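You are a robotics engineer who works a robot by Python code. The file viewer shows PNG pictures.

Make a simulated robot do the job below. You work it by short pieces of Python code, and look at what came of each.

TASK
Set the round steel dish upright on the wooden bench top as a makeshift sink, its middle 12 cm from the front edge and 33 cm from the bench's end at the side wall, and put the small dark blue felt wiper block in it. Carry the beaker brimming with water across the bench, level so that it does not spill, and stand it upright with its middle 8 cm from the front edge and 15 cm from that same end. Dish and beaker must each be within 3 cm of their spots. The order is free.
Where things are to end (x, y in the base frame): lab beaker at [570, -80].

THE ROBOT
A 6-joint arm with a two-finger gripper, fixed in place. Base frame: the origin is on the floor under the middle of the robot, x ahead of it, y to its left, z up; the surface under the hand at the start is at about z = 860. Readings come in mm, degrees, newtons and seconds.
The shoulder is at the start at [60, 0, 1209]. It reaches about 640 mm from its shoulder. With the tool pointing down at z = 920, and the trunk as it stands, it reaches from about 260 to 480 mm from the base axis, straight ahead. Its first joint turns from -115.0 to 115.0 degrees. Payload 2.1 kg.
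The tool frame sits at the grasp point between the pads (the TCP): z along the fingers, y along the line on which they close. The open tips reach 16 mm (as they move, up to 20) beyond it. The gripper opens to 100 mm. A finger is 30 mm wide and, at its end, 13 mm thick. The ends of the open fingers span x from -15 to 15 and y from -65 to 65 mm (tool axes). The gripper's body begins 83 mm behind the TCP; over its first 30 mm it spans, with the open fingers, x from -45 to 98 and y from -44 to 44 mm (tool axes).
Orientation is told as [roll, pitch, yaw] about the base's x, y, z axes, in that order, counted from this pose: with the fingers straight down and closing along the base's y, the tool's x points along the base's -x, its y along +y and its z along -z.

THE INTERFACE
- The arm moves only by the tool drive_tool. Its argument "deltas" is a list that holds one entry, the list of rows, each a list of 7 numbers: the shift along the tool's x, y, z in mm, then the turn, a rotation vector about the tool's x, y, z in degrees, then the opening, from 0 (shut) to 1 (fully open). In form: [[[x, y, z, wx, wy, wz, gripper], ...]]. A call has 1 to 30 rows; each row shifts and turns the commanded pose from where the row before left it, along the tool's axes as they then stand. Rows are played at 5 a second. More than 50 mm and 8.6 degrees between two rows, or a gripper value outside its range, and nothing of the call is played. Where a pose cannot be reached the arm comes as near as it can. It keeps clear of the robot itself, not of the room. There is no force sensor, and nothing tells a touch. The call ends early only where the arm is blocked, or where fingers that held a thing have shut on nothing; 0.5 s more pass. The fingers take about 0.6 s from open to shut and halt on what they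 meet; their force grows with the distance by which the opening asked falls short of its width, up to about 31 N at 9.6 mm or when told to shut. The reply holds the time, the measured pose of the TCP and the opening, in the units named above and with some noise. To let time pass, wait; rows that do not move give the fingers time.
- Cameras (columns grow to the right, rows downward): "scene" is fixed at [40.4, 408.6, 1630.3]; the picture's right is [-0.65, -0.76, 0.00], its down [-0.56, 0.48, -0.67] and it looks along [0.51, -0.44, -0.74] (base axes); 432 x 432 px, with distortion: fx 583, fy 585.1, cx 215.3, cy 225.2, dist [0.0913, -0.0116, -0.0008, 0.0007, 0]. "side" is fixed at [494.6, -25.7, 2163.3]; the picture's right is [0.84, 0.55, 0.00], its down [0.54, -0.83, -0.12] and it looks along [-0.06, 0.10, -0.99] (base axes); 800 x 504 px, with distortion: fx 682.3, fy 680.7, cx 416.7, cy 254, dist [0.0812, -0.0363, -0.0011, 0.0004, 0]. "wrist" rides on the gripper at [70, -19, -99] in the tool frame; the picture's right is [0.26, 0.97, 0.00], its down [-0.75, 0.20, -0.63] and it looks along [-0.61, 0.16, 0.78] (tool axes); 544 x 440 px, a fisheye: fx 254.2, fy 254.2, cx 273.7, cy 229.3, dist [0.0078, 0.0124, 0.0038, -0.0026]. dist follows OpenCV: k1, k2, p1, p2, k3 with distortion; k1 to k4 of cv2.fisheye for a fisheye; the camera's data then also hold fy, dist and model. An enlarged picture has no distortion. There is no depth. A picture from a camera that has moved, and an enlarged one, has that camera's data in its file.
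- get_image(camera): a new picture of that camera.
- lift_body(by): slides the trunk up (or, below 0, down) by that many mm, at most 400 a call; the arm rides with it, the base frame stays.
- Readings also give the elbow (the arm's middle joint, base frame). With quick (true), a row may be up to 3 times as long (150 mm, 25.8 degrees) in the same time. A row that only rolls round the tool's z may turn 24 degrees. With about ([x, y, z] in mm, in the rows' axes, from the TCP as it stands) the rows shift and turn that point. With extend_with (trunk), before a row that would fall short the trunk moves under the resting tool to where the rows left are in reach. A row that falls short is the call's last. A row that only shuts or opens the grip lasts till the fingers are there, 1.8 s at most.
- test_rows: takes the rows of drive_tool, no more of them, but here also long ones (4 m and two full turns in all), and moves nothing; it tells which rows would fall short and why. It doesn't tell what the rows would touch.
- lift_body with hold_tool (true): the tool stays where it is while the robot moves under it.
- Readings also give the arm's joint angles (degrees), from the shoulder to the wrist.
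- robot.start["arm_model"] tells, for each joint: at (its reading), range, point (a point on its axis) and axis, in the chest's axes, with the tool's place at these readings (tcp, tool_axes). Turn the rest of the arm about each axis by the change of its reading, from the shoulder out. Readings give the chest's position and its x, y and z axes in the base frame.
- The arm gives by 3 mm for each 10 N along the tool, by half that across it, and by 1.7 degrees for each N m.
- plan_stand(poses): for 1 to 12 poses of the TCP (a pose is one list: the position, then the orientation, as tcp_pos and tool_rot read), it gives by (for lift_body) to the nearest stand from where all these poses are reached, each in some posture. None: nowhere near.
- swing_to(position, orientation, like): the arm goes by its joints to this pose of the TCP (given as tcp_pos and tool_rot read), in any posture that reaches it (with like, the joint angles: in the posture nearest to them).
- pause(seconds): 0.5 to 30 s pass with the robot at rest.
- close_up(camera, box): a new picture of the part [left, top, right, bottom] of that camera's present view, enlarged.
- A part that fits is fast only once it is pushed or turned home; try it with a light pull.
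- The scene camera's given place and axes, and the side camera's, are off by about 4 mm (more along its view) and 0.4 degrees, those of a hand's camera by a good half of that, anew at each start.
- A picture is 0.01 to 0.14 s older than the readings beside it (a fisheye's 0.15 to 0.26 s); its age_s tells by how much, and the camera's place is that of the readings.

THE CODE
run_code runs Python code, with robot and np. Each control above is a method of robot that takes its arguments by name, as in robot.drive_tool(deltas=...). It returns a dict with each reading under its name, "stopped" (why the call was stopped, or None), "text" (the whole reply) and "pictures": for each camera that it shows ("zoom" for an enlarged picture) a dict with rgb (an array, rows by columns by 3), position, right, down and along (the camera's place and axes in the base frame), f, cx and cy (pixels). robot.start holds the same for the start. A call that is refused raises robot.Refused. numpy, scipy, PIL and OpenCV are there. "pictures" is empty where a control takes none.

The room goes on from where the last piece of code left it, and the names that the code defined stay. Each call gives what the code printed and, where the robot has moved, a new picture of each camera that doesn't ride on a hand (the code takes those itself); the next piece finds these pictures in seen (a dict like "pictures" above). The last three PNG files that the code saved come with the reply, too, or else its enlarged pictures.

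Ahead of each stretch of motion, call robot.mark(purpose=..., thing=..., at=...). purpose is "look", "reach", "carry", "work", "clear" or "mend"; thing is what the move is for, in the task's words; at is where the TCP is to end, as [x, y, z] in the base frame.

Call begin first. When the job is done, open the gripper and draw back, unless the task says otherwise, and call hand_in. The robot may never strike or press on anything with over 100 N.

Request:
begin()

```text
The code runs in /workdir/runs/start0.
t: 0.0
tcp_pos: [327.8, 60.1, 1187.6]
tool_rot: [0.0, 0.0, 0.0]
grip_width: 100.1
joint angles: [-12.7, 10.9, 0.0, 90.5, 0.0, 78.6, 12.6]
elbow: [129.5, 15.7, 1417.4]
trunk travel left (down, up): [-844.0, 146.0]
chest position: [-0.0, 0.1, 1208.8]
chest axes: [[1.0, 0.0004, 0.0], [-0.0004, 1.0, -0.0002], [0.0, 0.0002, 1.0]]
at 0 s; pictures: scene, side
```

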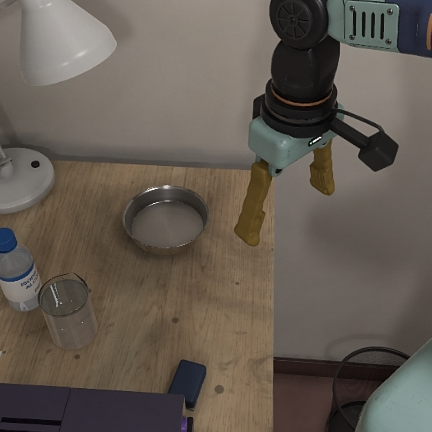

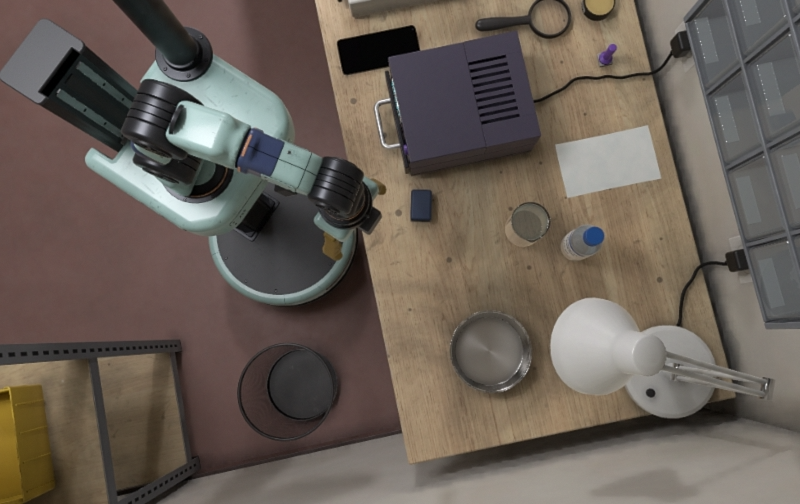

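```python
import json
s=robot.start
for k,v in s.items():
    if k!='pictures': print(k, v)
for c,p in s['pictures'].items():
    print(c,{k:(v if k!='rgb' else v.shape) for k,v in p.items()})
```

```text
stopped None
text t: 0.0
tcp_pos: [327.8, 60.1, 1187.6]
tool_rot: [0.0, 0.0, 0.0]
grip_width: 100.1
joint angles: [-12.7, 10.9, 0.0, 90.5, 0.0, 78.6, 12.6]
elbow: [129.5, 15.7, 1417.4]
trunk travel left (down, up): [-844.0, 146.0]
chest position: [-0.0, 0.1, 1208.8]
chest axes: [[1.0, 0.0004, 0.0], [-0.0004, 1.0, -0.0002], [0.0, 0.0002, 1.0]]
t 0.0
tcp_pos [327.8, 60.1, 1187.6]
tool_rot [0.0, 0.0, 0.0]
grip_width 100.1
joint angles [-12.7, 10.9, 0.0, 90.5, 0.0, 78.6, 12.6]
elbow [129.5, 15.7, 1417.4]
trunk travel left (down, up) [-844.0, 146.0]
chest position [-0.0, 0.1, 1208.8]
chest axes [[1.0, 0.0004, 0.0], [-0.0004, 1.0, -0.0002], [0.0, 0.0002, 1.0]]
arm_model {'at': [-12.66, 10.89, 0.0, 90.54, -0.01, 78.56, 12.64], 'range': [[-112.0, 112.0], [-18.0, 155.0], [0.0, 0.0], [2.0, 147.0], [-164.0, 164.0], [-115.0, 115.0], [-172.0, 172.0]], 'point': [[60.0, -0.2, -100.0], [60.0, -0.2, 0.0], [72.0, 2.5, 64.4], [129.0, 15.2, 208.8], [196.5, 30.4, 225.5], [327.6, 59.9, 198.3], [327.6, 59.9, 128.3]], 'axis': [[0.0, 0.0002, -1.0], [-0.2192, 0.9757, 0.0002], [0.0, 0.0, 0.0], [-0.2192, 0.9757, 0.0002], [0.9563, 0.2149, -0.1982], [-0.2192, 0.9757, 0.0001], [0.0001, 0.0001, -1.0]], 'slides': [False, False, False, False, False, False, False], 'tcp': [327.6, 59.9, -21.7], 'tool_axes': [[-1.0, -0.0004, -0.0001], [-0.0004, 1.0, 0.0001], [0.0001, 0.0001, -1.0]]}
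scene {'position': array([  40.4,  408.6, 1630.3]), 'right': array([-0.6536, -0.7568,  0.    ]), 'down': array([-0.5616,  0.485 , -0.6704]), 'along': array([ 0.5074, -0.4382, -0.742 ]), 'f': 583.0, 'cx': 215.3, 'cy': 225.2, 'fy': 585.1, 'dist': array([ 0.0913, -0.0116, -0.0008,  0.0007,  0.    ]), 'model': 'radial', 'age_s': 0.108, 'rgb': (432, 432, 3)}
wrist {'position': array([ 257.7,   42.1, 1284.2]), 'right': array([-0.257 ,  0.9664, -0.0038]), 'down': array([0.7497, 0.2018, 0.6302]), 'along': array([ 0.6098,  0.1592, -0.7764]), 'f': 254.2, 'cx': 273.7, 'cy': 229.3, 'fy': 254.2, 'dist': array([ 0.0078,  0.0124,  0.0038, -0.0026]), 'model': 'fisheye', 'age_s': 0.187, 'rgb': (440, 544, 3)}
side {'position': array([ 494.6,  -25.7, 2163.3]), 'right': array([0.8369, 0.5474, 0.    ]), 'down': array([ 0.5438, -0.8313, -0.1152]), 'along': array([-0.0631,  0.0964, -0.9933]), 'f': 682.3, 'cx': 416.7, 'cy': 254.0, 'fy': 680.7, 'dist': array([ 0.0812, -0.0363, -0.0011,  0.0004,  0.    ]), 'model': 'radial', 'age_s': 0.133, 'rgb': (504, 800, 3)}
at 0 s; pictures: none, as the robot has not moved
```

```python
import cv2
from PIL import Image
def save(p,name,scale=1):
    im=Image.fromarray(p['rgb'] if isinstance(p,dict) else p)
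    if scale!=1: im=im.resize((int(im.width*scale),int(im.height*scale)),Image.LANCZOS)
    im.save(name)
r=robot.get_image(camera='wrist'); w0=r['pictures']['wrist']; save(w0,'w0.png',2)
r=robot.get_image(camera='side'); sd0=r['pictures']['side']; save(sd0,'sd0.png',2)
r=robot.get_image(camera='scene'); sc0=r['pictures']['scene']; save(sc0,'sc0.png',2.5)
```

```text
at 0 s; pictures: w0.png, sd0.png, sc0.png
```

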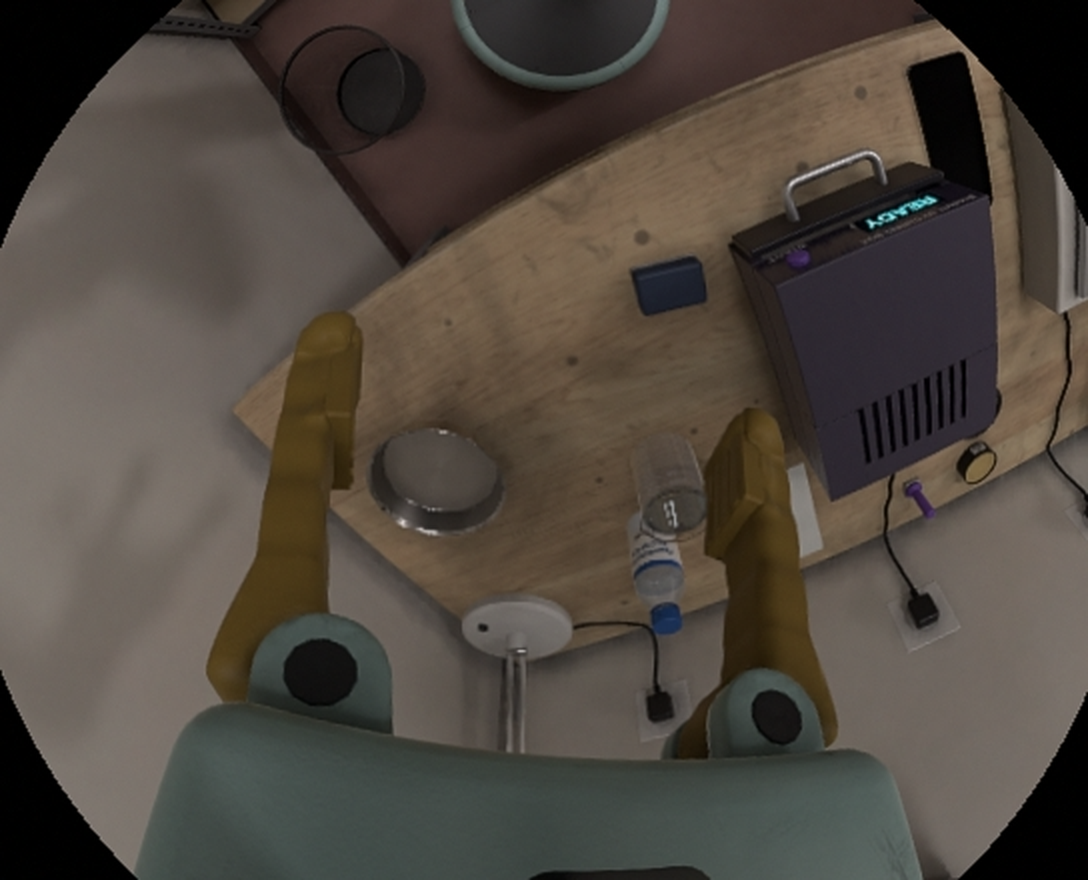

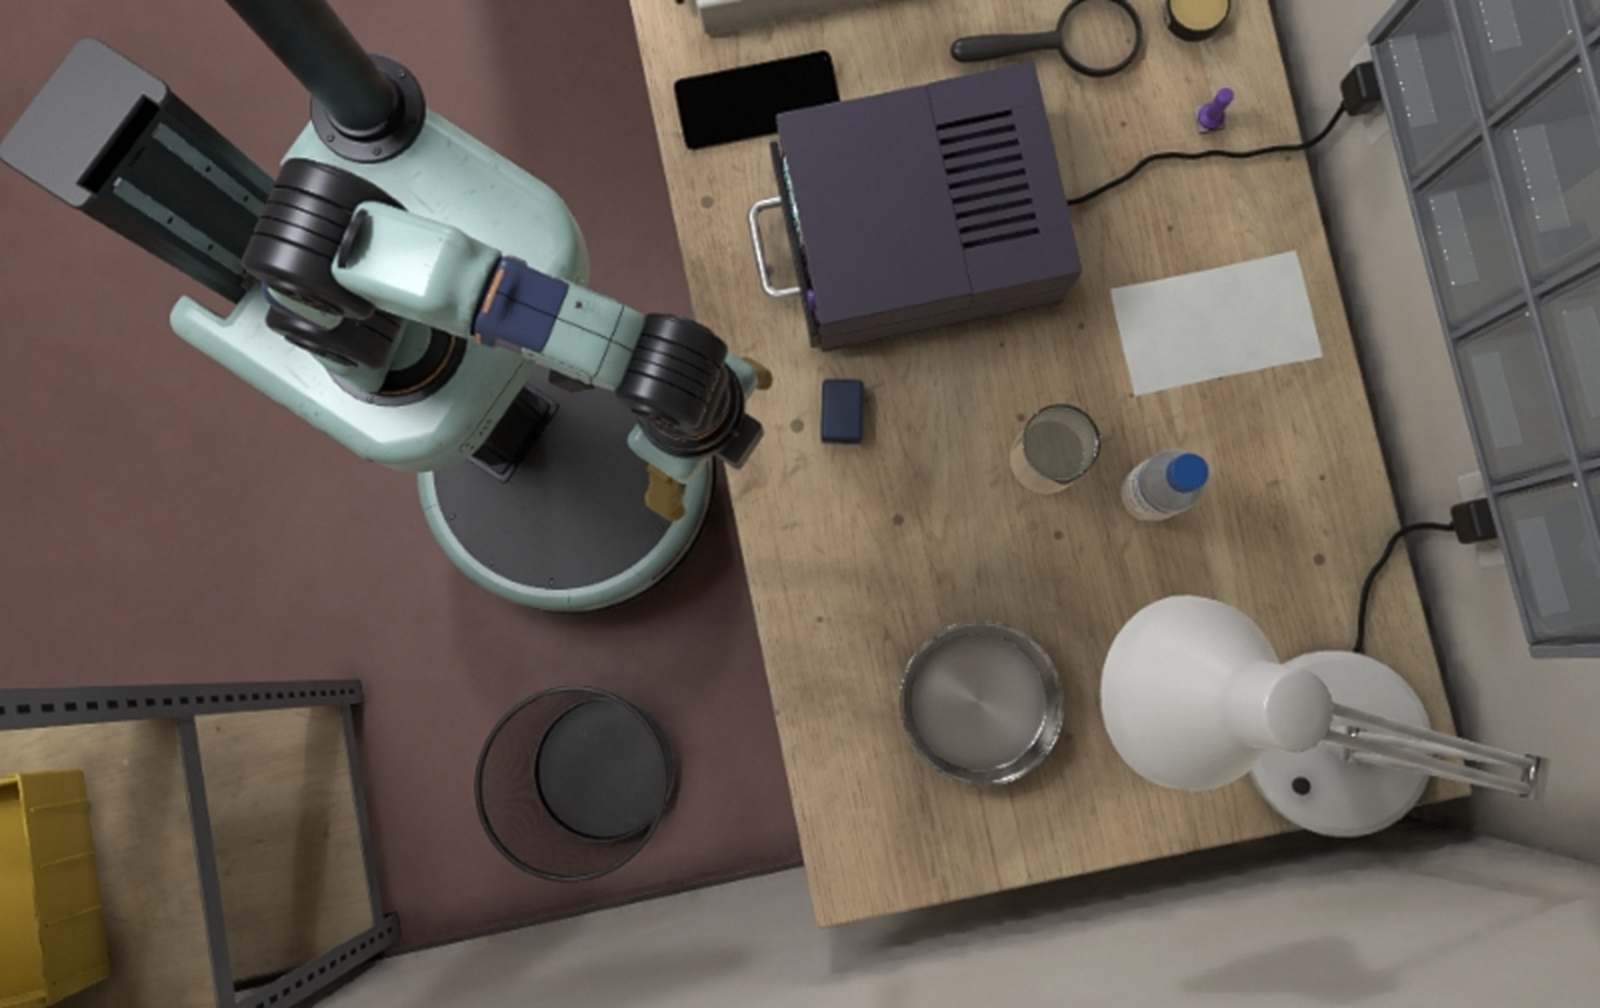

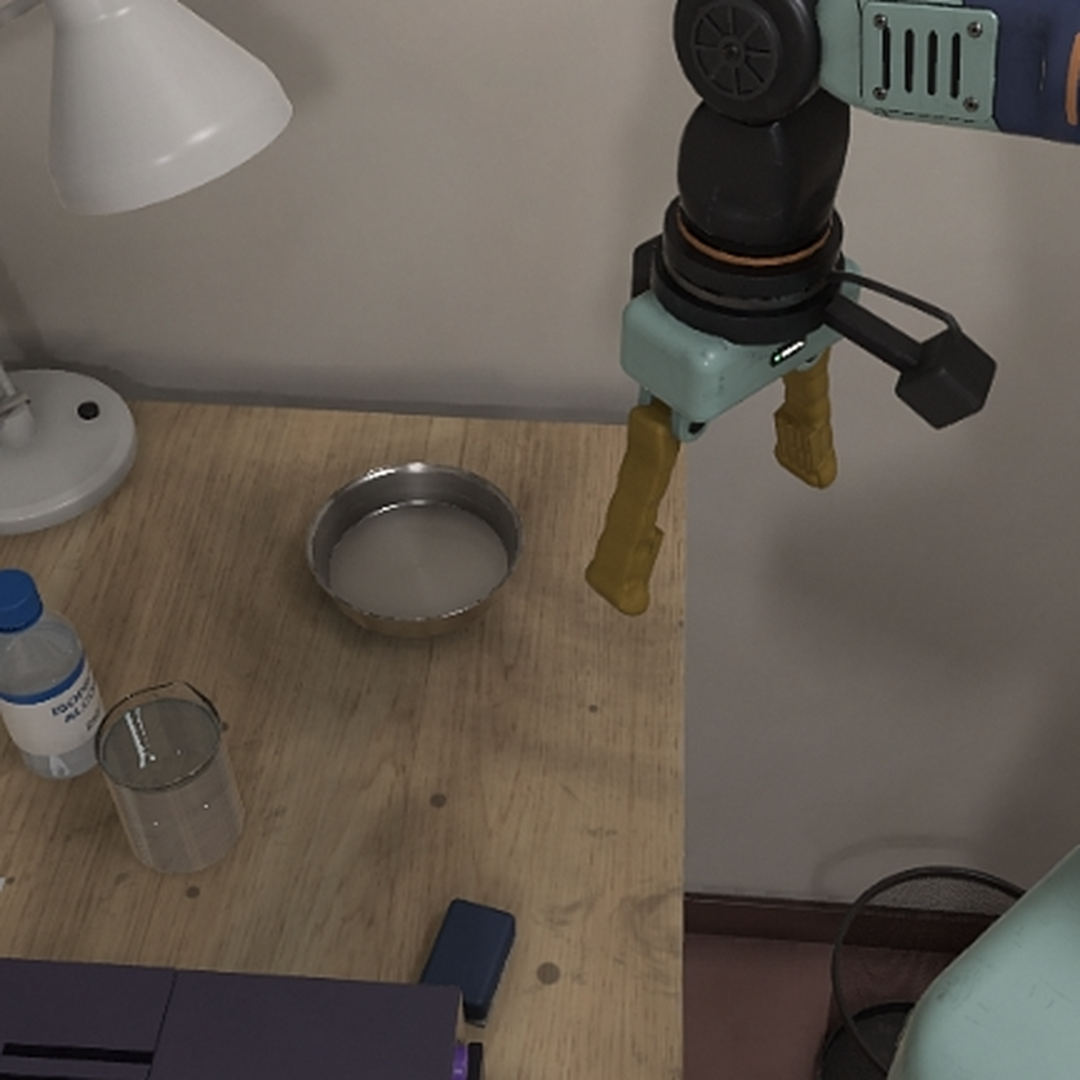

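```python
def ray(p,u,v):
    K=np.array([[p['f'],0,p['cx']],[0,p.get('fy',p['f']),p['cy']],[0,0,1.]])
    pt=np.array([[[u,v]]],float)
    if 'dist' in p and p.get('model')=='fisheye':
        n=cv2.fisheye.undistortPoints(pt,K,np.array(p['dist']))[0,0]
    elif 'dist' in p and p['dist'] is not None:
        n=cv2.undistortPoints(pt,K,np.array(p['dist']))[0,0]
    else:
        n=np.array([(u-p['cx'])/p['f'],(v-p['cy'])/p.get('fy',p['f'])])
    d=n[0]*np.array(p['right'])+n[1]*np.array(p['down'])+np.array(p['along'])
    return np.array(p['position'],float), d/np.linalg.norm(d)
def onz(p,u,v,z):
    o,d=ray(p,u,v); return o+d*(z-o[2])/d[2]
def proj(p,P):
    P=np.atleast_2d(np.array(P,float))-np.array(p['position'])
    C=np.stack([P@np.array(p['right']),P@np.array(p['down']),P@np.array(p['along'])],1)
    K=np.array([[p['f'],0,p['cx']],[0,p.get('fy',p['f']),p['cy']],[0,0,1.]])
    if p.get('model')=='fisheye':
        r=np.hypot(C[:,0],C[:,1]); th=np.arctan2(r,C[:,2]); k=p['dist']
        td=th*(1+k[0]*th**2+k[1]*th**4+k[2]*th**6+k[3]*th**8)
        return np.stack([K[0,0]*td*C[:,0]/r+K[0,2],K[1,1]*td*C[:,1]/r+K[1,2]],1)
    D=np.array(p['dist']) if p.get('dist') is not None else np.zeros(5)
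    return cv2.projectPoints(C,np.zeros(3),np.zeros(3),K,D)[0][:,0]
def tri(*obs):
    A=np.zeros((3,3));b=np.zeros(3);R=[]
    for p,u,v in obs:
        o,d=ray(p,u,v);M=np.eye(3)-np.outer(d,d);A+=M;b+=M@o;R.append((o,M))
    X=np.linalg.solve(A,b)
    return X.round(1),[round(float(np.linalg.norm(M@(X-o))),1) for o,M in R]
np.set_printoptions(suppress=True,precision=1)
# knots
print(tri((sd0,797/2,426/2),(sc0,548/2.5,973/2.5),(w0,642/2,237/2)))
print(tri((sd0,898/2,520/2),(sc0,438/2.5,800/2.5),(w0,572/2,361/2)))
print(tri((sd0,1058/2,535/2),(sc0,192/2.5,891/2.5),(w0,599/2,480/2)))
print(tri((sd0,1020/2,417/2),(sc0,192/2.5,891/2.5),(w0,694/2,431/2)))
print(tri((sd0,820/2,620/2),(sc0,593/2.5,709/2.5),(w0,448/2,323/2)))
print(tri((sd0,821/2,927/2),(w0,234/2,411/2)))
def zoom(cam,box,name=None):
    r=robot.close_up(camera=cam,box=box); z=r['pictures']['zoom']
    if name: save(z,name)
    return z
zb1=zoom('side',[490,185,570,265],'zb1.png')
zb2=zoom('scene',[20,260,120,360],'zb2.png')
zb3=zoom('wrist',[290,200,380,290],'zb3.png')
for z in (zb1,zb2,zb3): print({k:(v if k!='rgb' else v.shape) for k,v in z.items()})
```

```text
(array([337.5, 148.6, 844.6]), [2.1, 3.7, 4.4])
(array([470.5, 124.6, 848.3]), [1.9, 5.0, 5.7])
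(array([618.7, 228.7, 761.5]), [15.7, 54.6, 53.8])
(array([515.2, 274.9, 849.7]), [1.5, 4.1, 4.9])
(array([460. ,   2.1, 847.5]), [2.0, 5.8, 6.4])
(array([ 615.6, -232.1,  860.8]), [0.2, 0.2])
{'position': array([ 494.6,  -25.7, 2163.3]), 'right': array([0.8, 0.5, 0. ]), 'down': array([ 0.5, -0.8, -0.1]), 'along': array([-0.1,  0.1, -1. ]), 'f': 4311.4, 'cx': -313.5, 'cy': 435.7, 'age_s': 0.133, 'rgb': (506, 800, 3)}
{'position': array([  40.4,  408.6, 1630.3]), 'right': array([-0.7, -0.8,  0. ]), 'down': array([-0.6,  0.5, -0.7]), 'along': array([ 0.5, -0.4, -0.7]), 'f': 2542.3, 'cx': 844.3, 'cy': -150.2, 'age_s': 0.108, 'rgb': (432, 432, 3)}
{'position': array([ 257.7,   42.1, 1284.2]), 'right': array([-0.3,  1. , -0. ]), 'down': array([0.7, 0.2, 0.6]), 'along': array([ 0.6,  0.2, -0.8]), 'f': 1400.9, 'cx': -90.0, 'cy': 176.7, 'age_s': 0.187, 'rgb': (544, 544, 3)}
at 0 s; pictures: zb1.png, zb2.png, zb3.png
```

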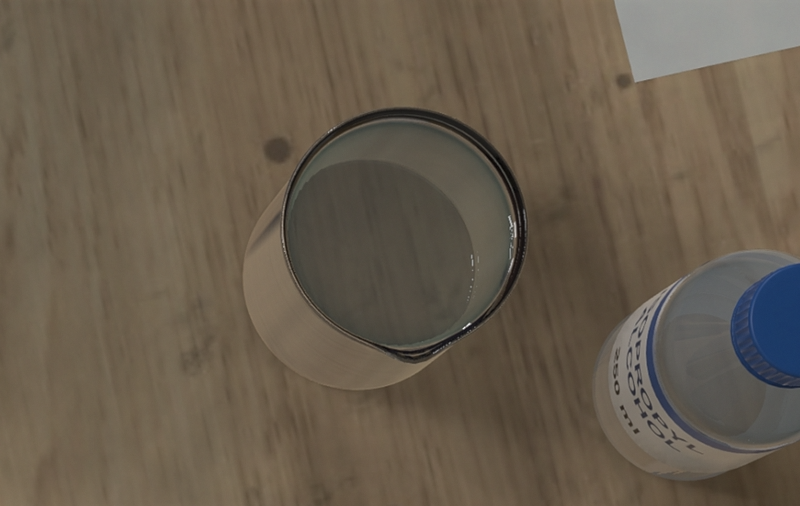

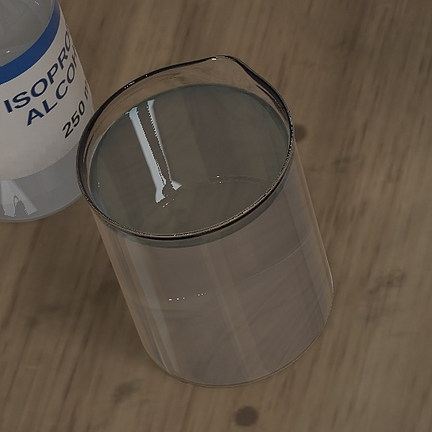

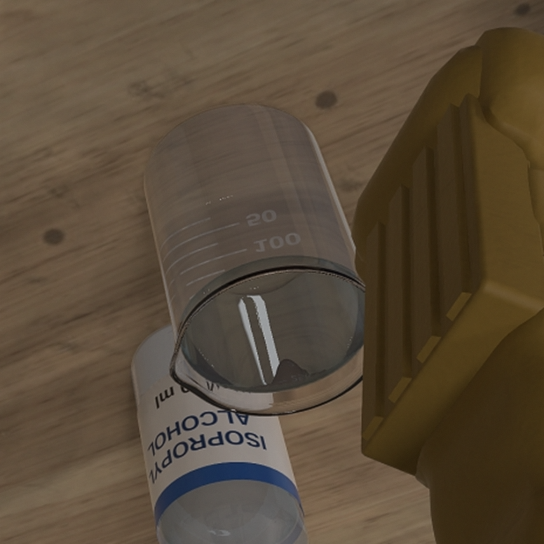

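```python
np.set_printoptions(suppress=True,precision=3)
cams={'side':sd0,'scene':sc0,'wrist':w0}
kn={'A':{'side':(398.5,213),'scene':(219.2,389.2),'wrist':(321,118.5)},
'B':{'side':(449,260),'scene':(175.2,320),'wrist':(286,180.5)},
'C':{'side':(510,208.5),'scene':(76.8,356.4),'wrist':(347,215.5)},
'D':{'side':(410,310),'scene':(237.2,283.6),'wrist':(224,161.5)},
'E':{'side':(529,267.5),'scene':(90,290.4),'wrist':(299.5,240)},
'F':{'side':(353.5,101),'wrist':(430.5,46.5)},
}
tiles=[];zs={}
for k,o in kn.items():
    row=[]
    for c in ('side','scene','wrist'):
        if c in o:
            u,v=o[c];h=20
            z=zoom(c,[int(u-h),int(v-h),int(u+h),int(v+h)]);zs[k,c]=z
            oo,d=ray(cams[c],u,v); q=proj(z,oo+d*1000)[0]
            im=z['rgb']; x,y=int(q[0]),int(q[1])
            t=cv2.getRectSubPix(im,(201,201),(x,y)); zs[k,c,'c']=(x,y)
            row.append(t)
        else: row.append(np.zeros((201,201,3),np.uint8))
    tiles.append(np.vstack(row))
save(np.hstack(tiles),'t.png')
```

```text
at 0 s; pictures: t.png
```

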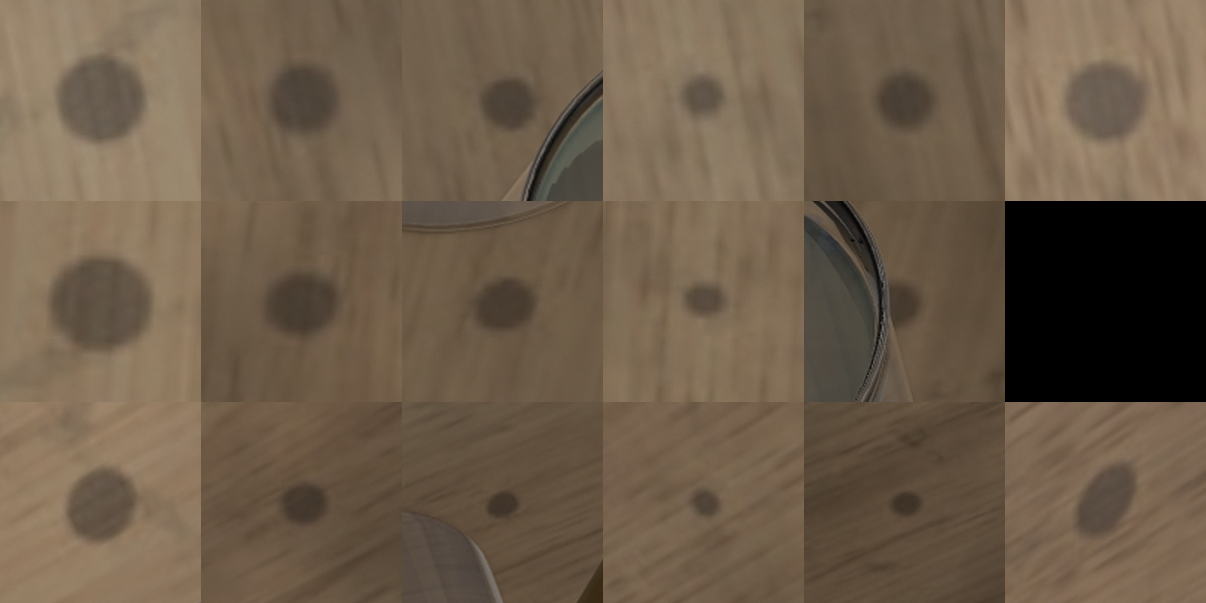

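```python
cen={'A':[(101,99),(101,304),(101,504)],'B':[(304,98),(301,303),(304,503)],'C':[(507,104),(505,304),(502,504)],
'D':[(703,96),(704,299),(706,502)],'E':[(905,100),(897,303),(906,503)],'F':[(1105,101),None,(1105,499)]}
OBS=[]
for i,(k,l) in enumerate(cen.items()):
    for j,(c,q) in enumerate(zip(('side','scene','wrist'),l)):
        if q is None: continue
        x,y=zs[k,c,'c']; OBS.append((k,c,zs[k,c],x+q[0]-201*i-100,y+q[1]-201*j-100))
for k in cen: print(k,tri(*[(o[2],o[3],o[4]) for o in OBS if o[0]==k]))
zc1=zoom('side',[380,420,460,500],'zc1.png')
zc2=zoom('scene',[220,140,340,260],'zc2.png')
zc3=zoom('wrist',[90,170,170,250],'zc3.png')
```

```text
A (array([337.4, 148.9, 844.8]), [2.1, 4.0, 4.7])
B (array([470.3, 125.1, 848.5]), [1.8, 5.0, 5.6])
C (array([515.6, 274.9, 849.1]), [1.3, 4.7, 5.0])
D (array([459.5,   2.6, 848.8]), [1.9, 5.5, 6.1])
E (array([606.4, 196.6, 850.9]), [1.7, 5.8, 5.4])
F (array([137.4, 291.3, 839.8]), [1.0, 1.0])
at 0 s; pictures: zc1.png, zc2.png, zc3.png
```

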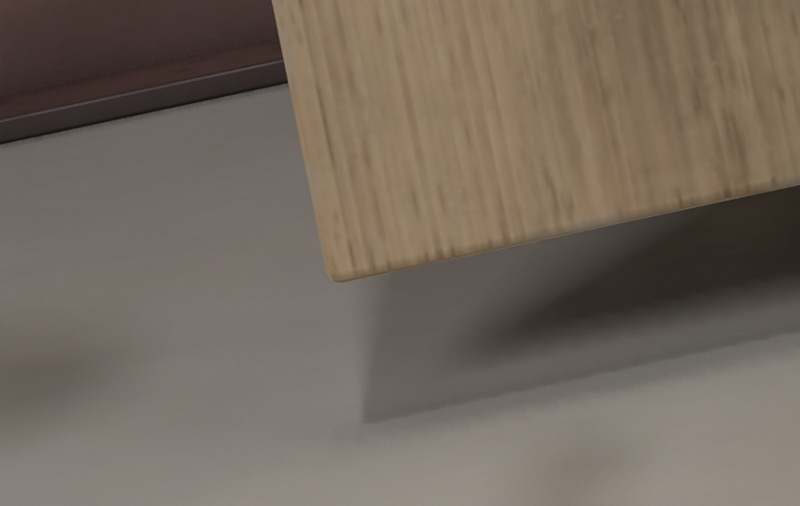

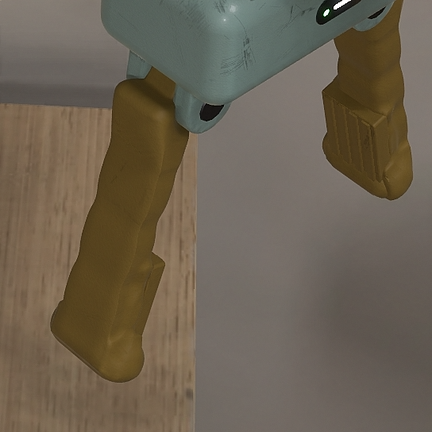

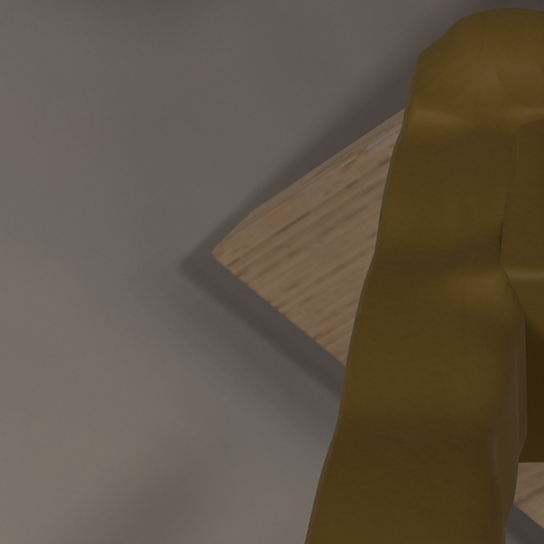

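```python
from scipy.optimize import least_squares
from scipy.spatial.transform import Rotation as Rot
OBS=[o for o in OBS if o[0]!='K']
OBS+= [('K','side',zc1,331,284),('K','wrist',zc3,211,255)]
def corr(p,c6):
    q=dict(p); R=Rot.from_rotvec(np.radians(c6[3:])).as_matrix()
    B=np.stack([p['right'],p['down'],p['along']],1)  # correction in the camera's own axes
    B2=B@R
    q['position']=np.array(p['position'])+B@c6[:3]
    q['right'],q['down'],q['along']=B2.T
    return q
def bundle(OBS,known=[],zprior=(860,8)):
    names=sorted({o[0] for o in OBS}); cn=['side','scene','wrist']
    x0=np.r_[np.zeros(18),855,np.concatenate([onz(*[o for o in OBS if o[0]==k][0][2:],855)[:2] for k in names])]
    def res(x):
        r=[]
        for k,c,p,u,v in OBS:
            i=names.index(k);P=np.r_[x[19+2*i:21+2*i],x[18]]
            pp=corr(p,x[6*cn.index(c):][:6])
            sg={'side':0.3/682,'scene':0.3/583,'wrist':0.3/254}[c]*(3 if k=='K' else 1)
            r+=list((proj(pp,P)[0]-[u,v])/p['f']/sg)
        for P,c,p,u,v,sg in known:
            pp=corr(p,x[6*cn.index(c):][:6]); r+=list((proj(pp,P)[0]-[u,v])/p['f']/sg)
        for j,s in enumerate((1,1,.55)):
            r+=list(x[6*j:6*j+6]/(np.array([2.5,2.5,5,.25,.25,.25])*s))
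        r.append((x[18]-zprior[0])/zprior[1])
        return np.array(r)
    s=least_squares(res,x0); cov=np.linalg.inv(s.jac.T@s.jac)
    print('cost',s.cost,'z',s.x[18],'+-',cov[18,18]**.5)
    C={c:s.x[6*j:6*j+6] for j,c in enumerate(cn)}
    return C,s.x[18],{k:s.x[19+2*i:21+2*i] for i,k in enumerate(names)},s
C,ZB,PT,s=bundle(OBS); print(C,PT); print(s.fun.round(1))
def over(p,pts,name,scale=2,col=(255,0,0)):
    im=cv2.resize(p['rgb'],None,fx=scale,fy=scale,interpolation=cv2.INTER_CUBIC)
    for q in proj(p,pts): cv2.circle(im,(int(round((q[0]+.5)*scale-.5)),int(round((q[1]+.5)*scale-.5))),2,col,-1)
    save(im,name)
T=np.array(robot.start['tcp_pos'])
pts=[T+[x,y,-16] for x in (-15,15) for y in (-65,-52,52,65)]
over(zc2,pts,'o1.png'); over(corr(zc2,C['scene']),pts,'o2.png')
```

```text
cost 4.662489263677495 z 855.1941403103561 +- 3.3561075861265253
{'side': array([-0.067,  0.582, -0.554, -0.114, -0.034, -0.11 ]), 'scene': array([-0.272, -2.643,  1.76 ,  0.413, -0.164, -0.166]), 'wrist': array([ 0.696, -0.578, -0.259,  0.094, -0.   ,  0.098])} {'A': array([338.617, 146.224]), 'B': array([471.186, 123.021]), 'C': array([516.065, 272.007]), 'D': array([460.769,   1.363]), 'E': array([607.357, 194.434]), 'F': array([141.297, 283.615]), 'K': array([ 617.427, -238.524])}
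[-0.1 -0.3  0.  -0.2 -0.   0.1  0.1  0.1  0.1  0.   0.1 -0.   0.5 -0.1
  0.4 -0.1  0.2 -0.1  0.2 -0.1  0.1 -0.1 -0.1 -0.1 -0.4  0.4 -0.7  0.2
 -0.3 -0.4 -0.4  0.2  0.2  0.2  0.2 -0.2 -0.2 -0.  -0.   0.2 -0.1 -0.5
 -0.1 -0.4 -0.1 -1.1  0.4  1.7 -0.7 -0.7  0.5 -0.4 -0.1  0.7 -0.   0.7
 -0.6]
at 0 s; pictures: o1.png, o2.png
```

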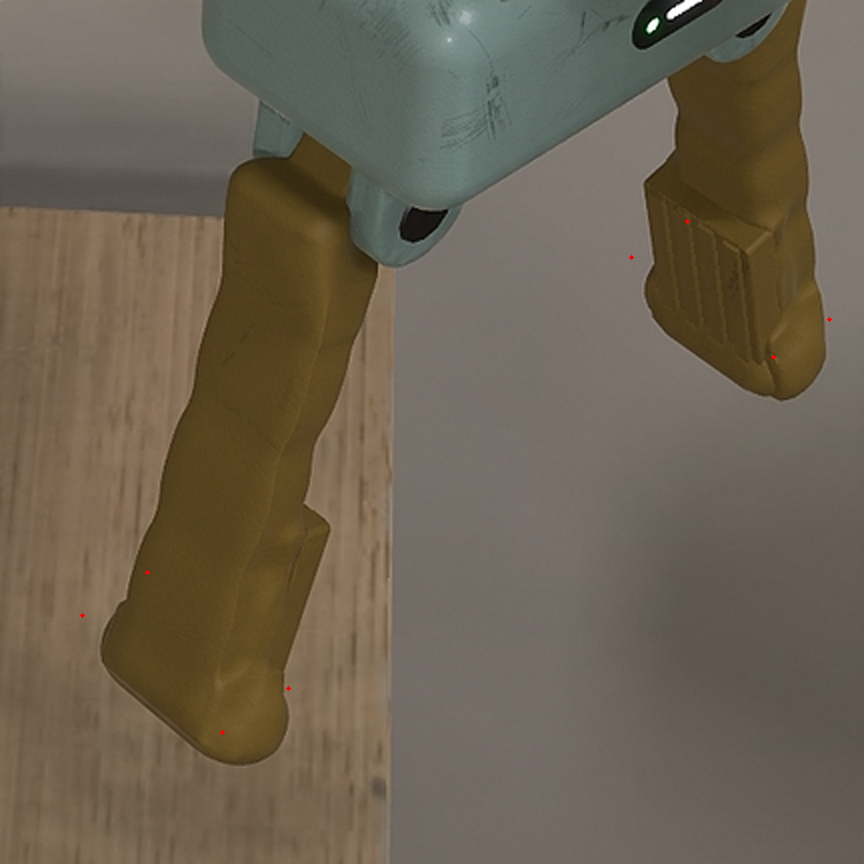

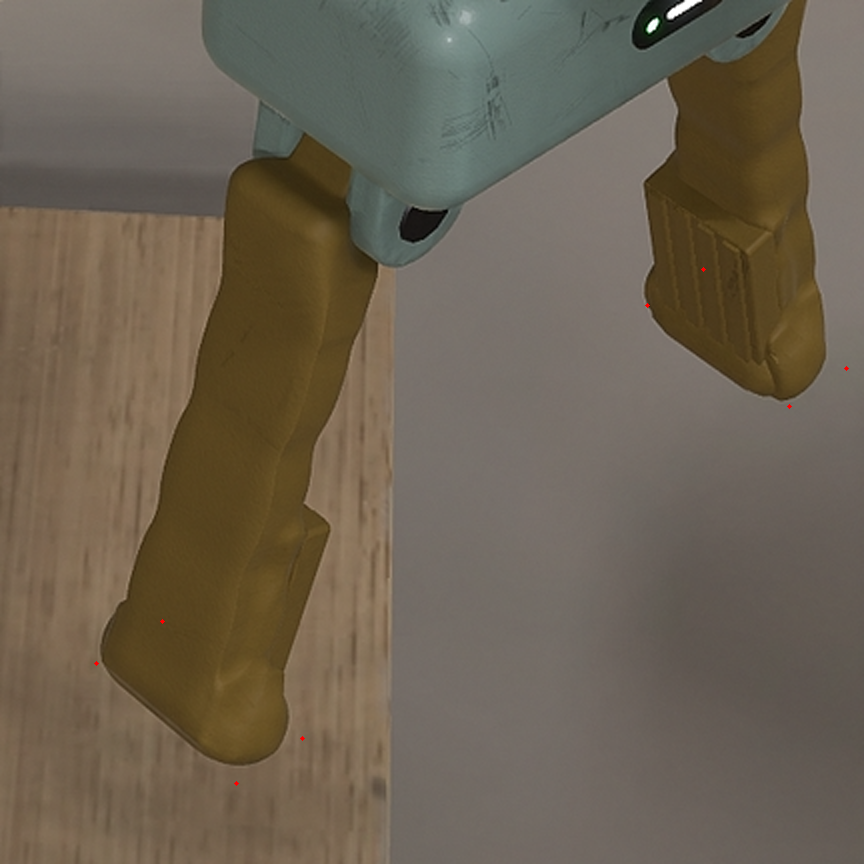

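```python
zd1=zoom('side',[435,300,545,405],'zd1.png')
zd2=zoom('scene',[112,165,222,275]); save(zd2,'zd2.png',2)
zd3=zoom('wrist',[175,200,265,285]); save(zd3,'zd3.png',1.5)
```

```text
at 0 s; pictures: zd1.png, zd2.png, zd3.png
```

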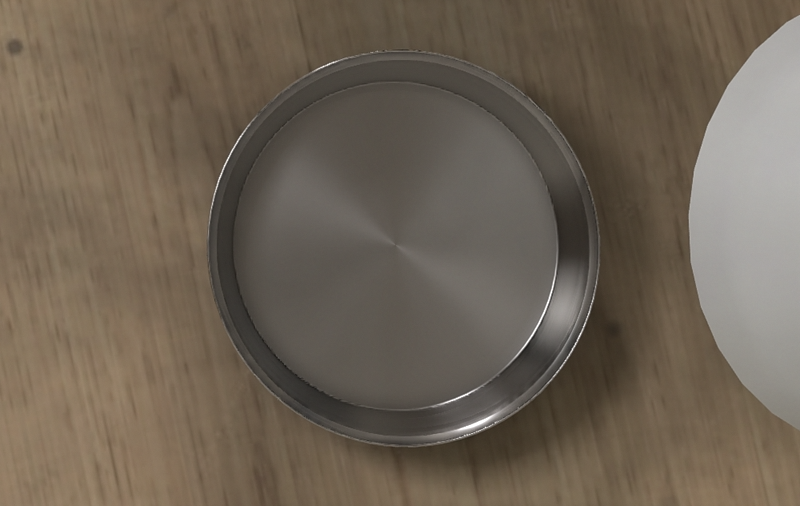

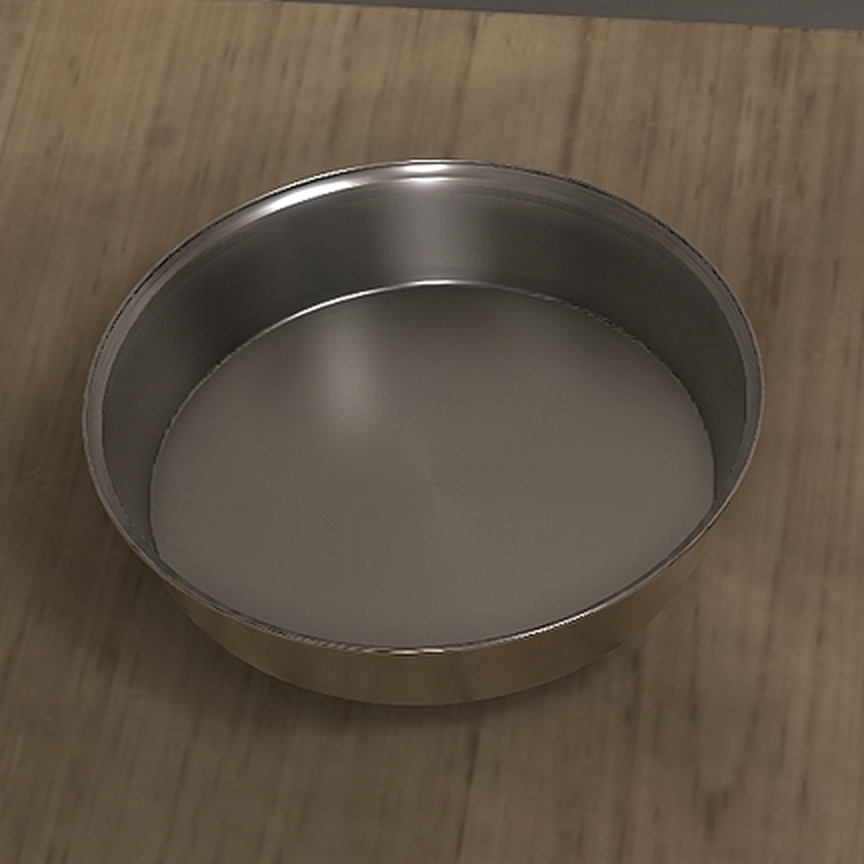

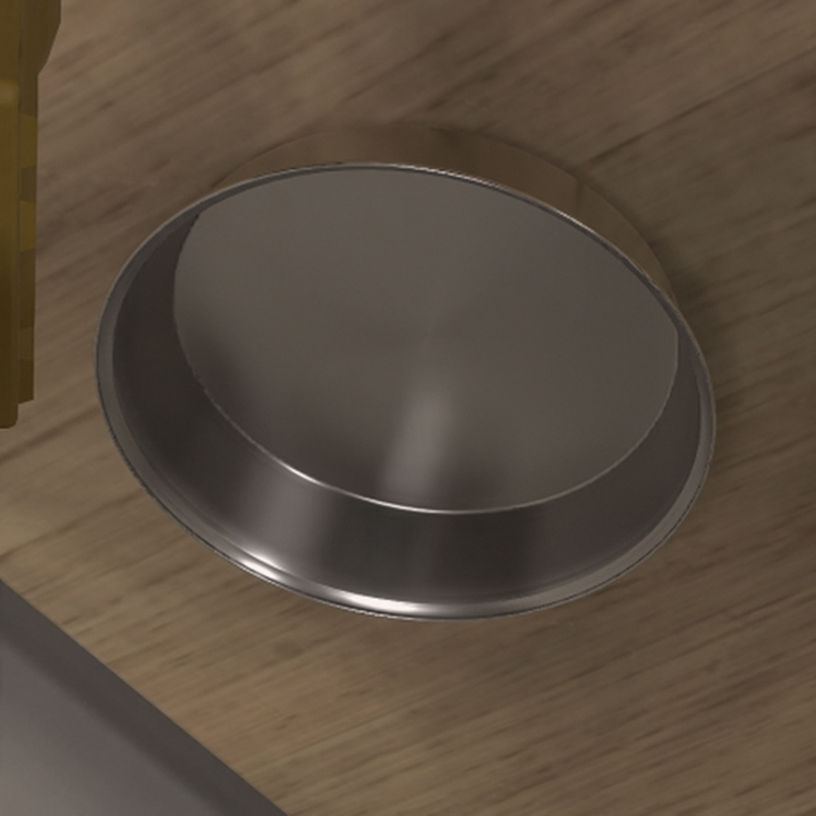

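```python
zw1=zoom('side',[385,165,465,240],'zw1.png')
zw2=zoom('scene',[150,345,230,425]); save(zw2,'zw2.png',2)
zw3=zoom('wrist',[300,108,370,178]); save(zw3,'zw3.png',1.5)
```

```text
at 0 s; pictures: zw1.png, zw2.png, zw3.png
```

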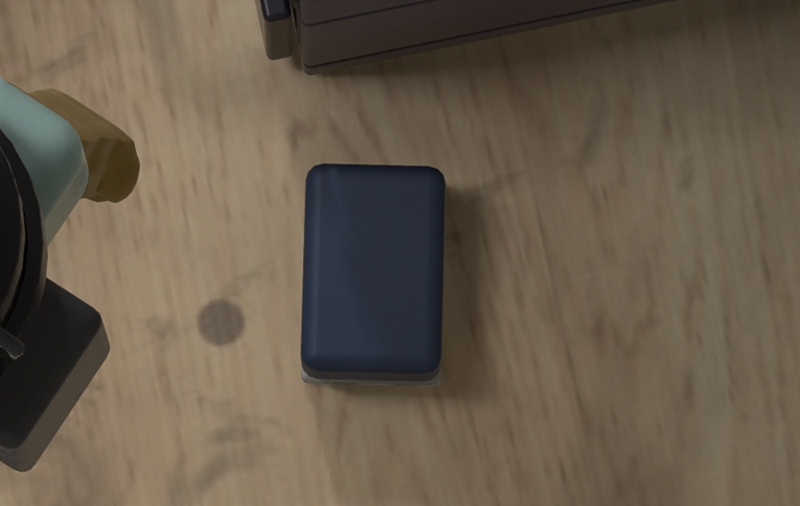

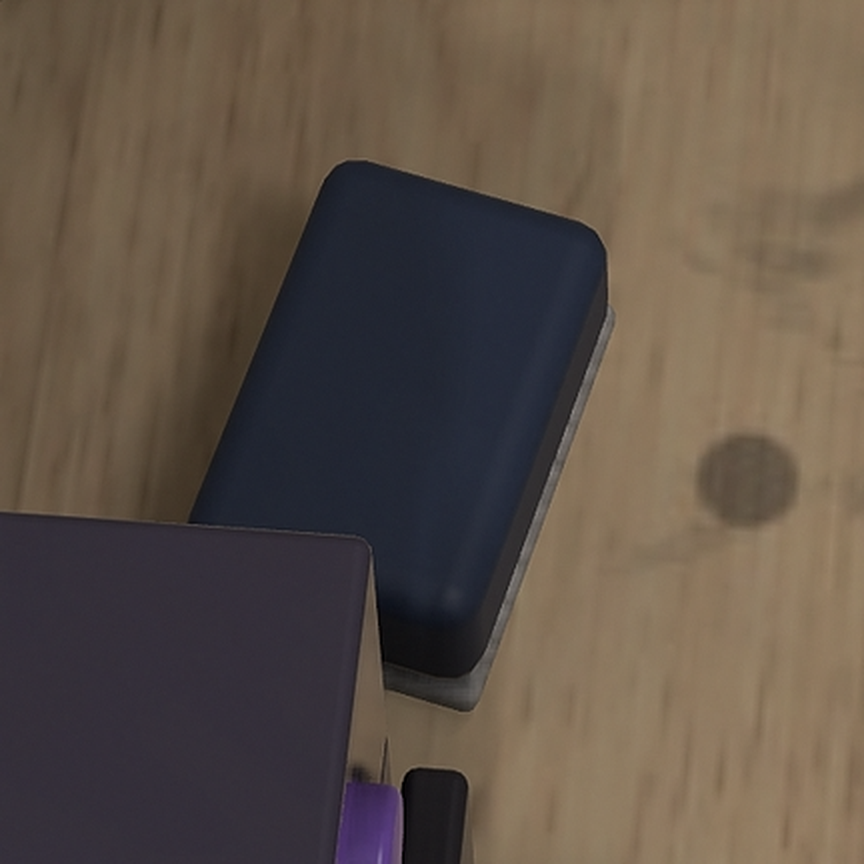

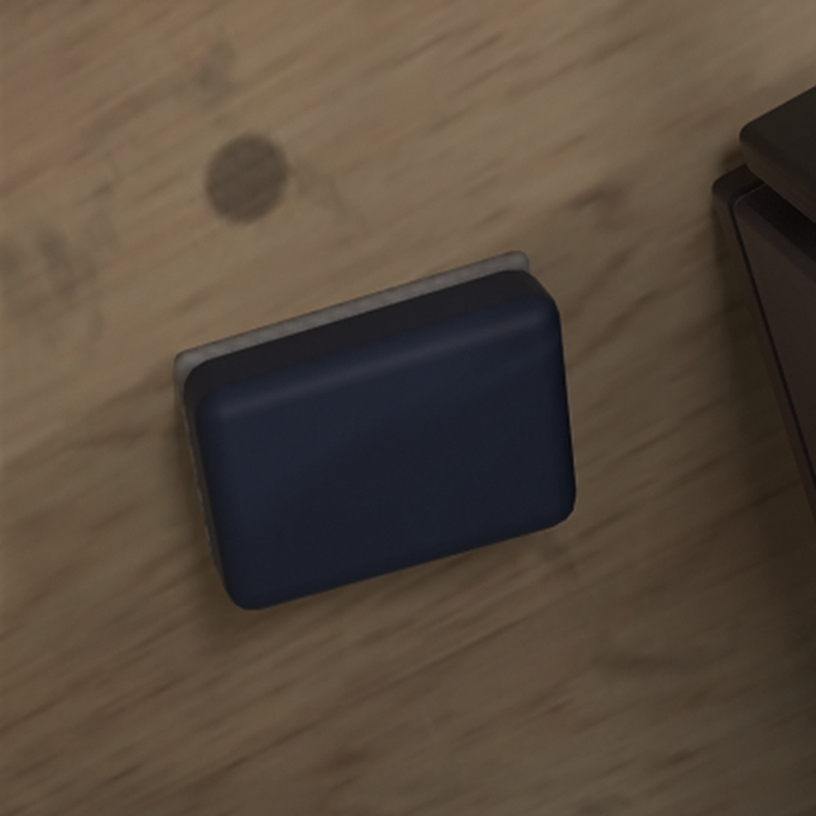

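```python
np.set_printoptions(suppress=True,precision=1)
def S(p): return corr(p,C['side'])
def N(p): return corr(p,C['scene'])
def W(p): return corr(p,C['wrist'])
def circ(obs,x0,fixz=None):
    def res(x):
        r=[];z=x[2] if fixz is None else fixz
        for p,pts,sc in obs:
            for u,v in pts:
                P=onz(p,(u+.5)/sc-.5,(v+.5)/sc-.5,z); r.append(np.hypot(*(P[:2]-x[:2]))-x[3])
        if fixz is not None: r.append(x[2]-fixz)
        return r
    s=least_squares(res,x0); return s.x, np.abs(s.fun).max().round(2)
print('dish rim',circ([(S(zd1),[(207,250),(400,49),(600,250),(405,447),(265,109),(544,109),(543,388),(264,388)],1),
 (N(zd2),[(82,420),(430,158),(765,400),(415,657),(200,235),(650,215),(680,557),(165,579)],2),
 (W(zd3),[(95,360),(370,162),(717,420),(440,620),(600,230),(200,540)],1.5)],[640,20,890,75]))
print('dish floor',circ([(S(zd1),[(233,245),(397,81),(558,245),(397,409)],1),
 (N(zd2),[(150,500),(435,282),(716,485),(300,311),(600,318)],2),
 (W(zd3),[(174,300),(450,512),(678,345),(300,473)],1.5)],[640,20,860,65]))
print('dish c',tri((S(zd1),397,245),(N(zd2),217,241),(W(zd3),429/1.5,335/1.5)))
print('beaker rim',circ([(S(zb1),[(281,230),(400,107),(528,225),(330,131),(505,295),(320,316)],1),
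 (N(zb2),[(77,165),(170,240),(295,140),(110,94),(260,204),(105,219)],1),
 (W(zb3),[(290,268),(200,304),(280,415),(345,393),(345,278)],1)],[560,260,950,35]))
print('beaker water',circ([(S(zb1),[(400,121),(512,235),(480,160),(470,322)],1),
 (N(zb2),[(90,175),(200,84),(289,140),(130,108),(260,99)],1),
 (W(zb3),[(280,257),(200,290),(270,389),(345,364),(195,362)],1)],[560,260,940,35]))
print('beaker base',circ([(S(zb1),[(243,280),(360,390),(275,357),(255,225)],1),
 (N(zb2),[(225,387),(170,372),(300,358),(333,295)],1),
 (W(zb3),[(240,103),(170,127),(300,121)],1)],[560,260,855,35]))
print('spout',tri((S(zb1),417,363),(N(zb2),227,56),(W(zb3),171,373)))
# wiper
print('wiper felt corner',tri((S(zw1),301,383),(N(zw2),617/2,322/2),(W(zw3),174/1.5,353/1.5)), tri((N(zw2),474/2,715/2),(W(zw3),526/1.5,249/1.5)))
print('wiper top',tri((S(zw1),315,357),(N(zw2),578/2,237/2),(W(zw3),222/1.5,412/1.5)),tri((S(zw1),321,178),(N(zw2),447/2,598/2),(W(zw3),540/1.5,322/1.5)))
wp=np.array([onz(S(zw1),u,v,875) for u,v in [(306,163),(446,167),(441,375),(301,372)]]);print(wp,wp.mean(0),np.linalg.norm(wp[1]-wp[0]),np.linalg.norm(wp[2]-wp[1]),np.degrees(np.arctan2(*(wp[0]+wp[1]-wp[2]-wp[3])[[1,0]])))
# edges
fe=np.array([onz(S(zc1),331,284,ZB),onz(S(zc1),272,0,ZB),onz(S(sd0),630/2,0,ZB),onz(S(sd0),760/2,640/2,ZB),onz(N(sc0),684/2.5,1000/2.5,ZB),onz(N(zc2),195,420,ZB)])
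se=np.array([onz(S(zc1),331,284,ZB),onz(S(zc1),799,185,ZB),onz(S(sd0),1471/2,794/2,ZB),onz(N(zd2),150,1,ZB),onz(N(zc2),0,103,ZB)])
print(fe,se)
def ln(P):
    m=P[:,:2].mean(0);d=np.linalg.svd(P[:,:2]-m)[2][0];return m,d
m1,d1=ln(fe);m2,d2=ln(se);d1*=np.sign(d1[1]);d2*=np.sign(d2[1])
print(np.degrees(np.arctan2(d1[1],d1[0])),np.degrees(np.arctan2(d2[1],d2[0])))
t=np.linalg.solve(np.stack([d1,-d2],1),m2-m1);K0=m1+t[0]*d1;print('corner',K0)
print('dish target',K0+330*d1+120*d2,'beaker target',K0+150*d1+80*d2)
print('bottle cap',tri((S(sd0),1189/2,470/2),(N(sc0),8/2.5,587/2.5),(W(w0),667/2,623/2)))
print('oven top corner',tri((S(sd0),818/2,322/2),(N(zw2),372/2,538/2),(W(w0),775/2,286/2)),tri((S(sd0),1081/2,270/2),(W(w0),833/2,499/2)))
```

```text
dish rim (array([627.6,  18.5, 896.6,  75. ]), np.float64(1.34))
dish floor (array([627.4,  18.5, 868.5,  63.4]), np.float64(0.78))
dish c (array([627.8,  18.4, 867.8]), [0.2, 0.5, 0.3])
beaker rim (array([556.7, 251. , 950.5,  35.4]), np.float64(1.09))
beaker water (array([556.6, 251.2, 941.4,  32.5]), np.float64(1.32))
beaker base (array([557.2, 250.7, 856.6,  34.3]), np.float64(0.6))
spout (array([580.6, 220.7, 949.5]), [0.3, 0.6, 0.4])
wiper felt corner (array([367.8, 144.4, 855.3]), [0.6, 0.3, 0.6]) (array([336.3, 195.1, 857.4]), [0.3, 0.3])
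wiper top (array([369.1, 149.3, 881.1]), [0.6, 0.4, 0.9]) (array([342.1, 193.8, 879.5]), [0.8, 0.2, 0.7])
[[335.9 195.1 875. ]
 [369.9 216.  875. ]
 [401.5 165.  875. ]
 [367.9 144.  875. ]] [368.8 180.  875. ] 39.90201301566174 59.9943867414432 121.90878712049897
[[ 617.3 -238.9  855.2]
 [ 558.4 -180.9  855.2]
 [ -36.6  412.9  855.2]
 [ 423.8  -46.6  855.2]
 [ 277.1   98.4  855.2]
 [ 461.8  -84.5  855.2]] [[ 617.3 -238.9  855.2]
 [ 715.8 -140.6  855.2]
 [1052.9  198.6  855.2]
 [ 789.9  -62.5  855.2]
 [ 691.7 -161.   855.2]]
135.08755818557606 45.08412188445677
corner [ 616.3 -238.6]
dish target [467.3  79.4] beaker target [566.6 -76. ]
bottle cap (array([ 657.6,  275.8, 1005.1]), [1.6, 2.4, 2.3])
oven top corner (array([317.4, 219.9, 967.2]), [1.5, 1.0, 1.3]) (array([486.4, 391. , 962. ]), [0.6, 0.6])
at 0 s; pictures: none, as the robot has not moved
```

```python
pts=[T+[x,y,z] for x in (-13,13) for y in (-50,50) for z in (-15,-10,-5,0,5,10,15,20)]
zf=zoom('scene',[295,130,365,200])
over(N(zf),pts,'o1.png')
over(W(w0),pts,'o2.png',2.5)
a=np.radians(np.arange(0,360,6))
def ring(c,r,z): return np.stack([c[0]+r*np.cos(a),c[1]+r*np.sin(a),z+0*a],1)
over(N(zd2),np.vstack([ring((627.6,18.5),75,896.6),ring((627.6,18.5),63.4,868.3),ring((627.6,18.5),63,ZB)]),'o3.png')
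print('dish base',circ([(N(zd2),[(420,707),(300,688),(220,645),(560,679),(660,620)],2),(W(zd3),[(380,122),(300,134),(500,140),(600,193)],1.5)],[627,18,855,63]))
# lamp shade
print('shade',circ([(S(sd0),[(1101,690),(1130,621),(1185,595),(1130,762),(1190,790)],2),(N(sc0),[(62,203),(100,214),(180,193),(250,160),(292,112)],2.5)],[740,100,1200,70]))
```

```text
dish base (array([627.8,  18. , 867.4,  65.4]), np.float64(0.68))
shade (array([ 727.2,  104.3, 1199.8,   75.7]), np.float64(7.09))
at 0 s; pictures: o1.png, o2.png, o3.png
```

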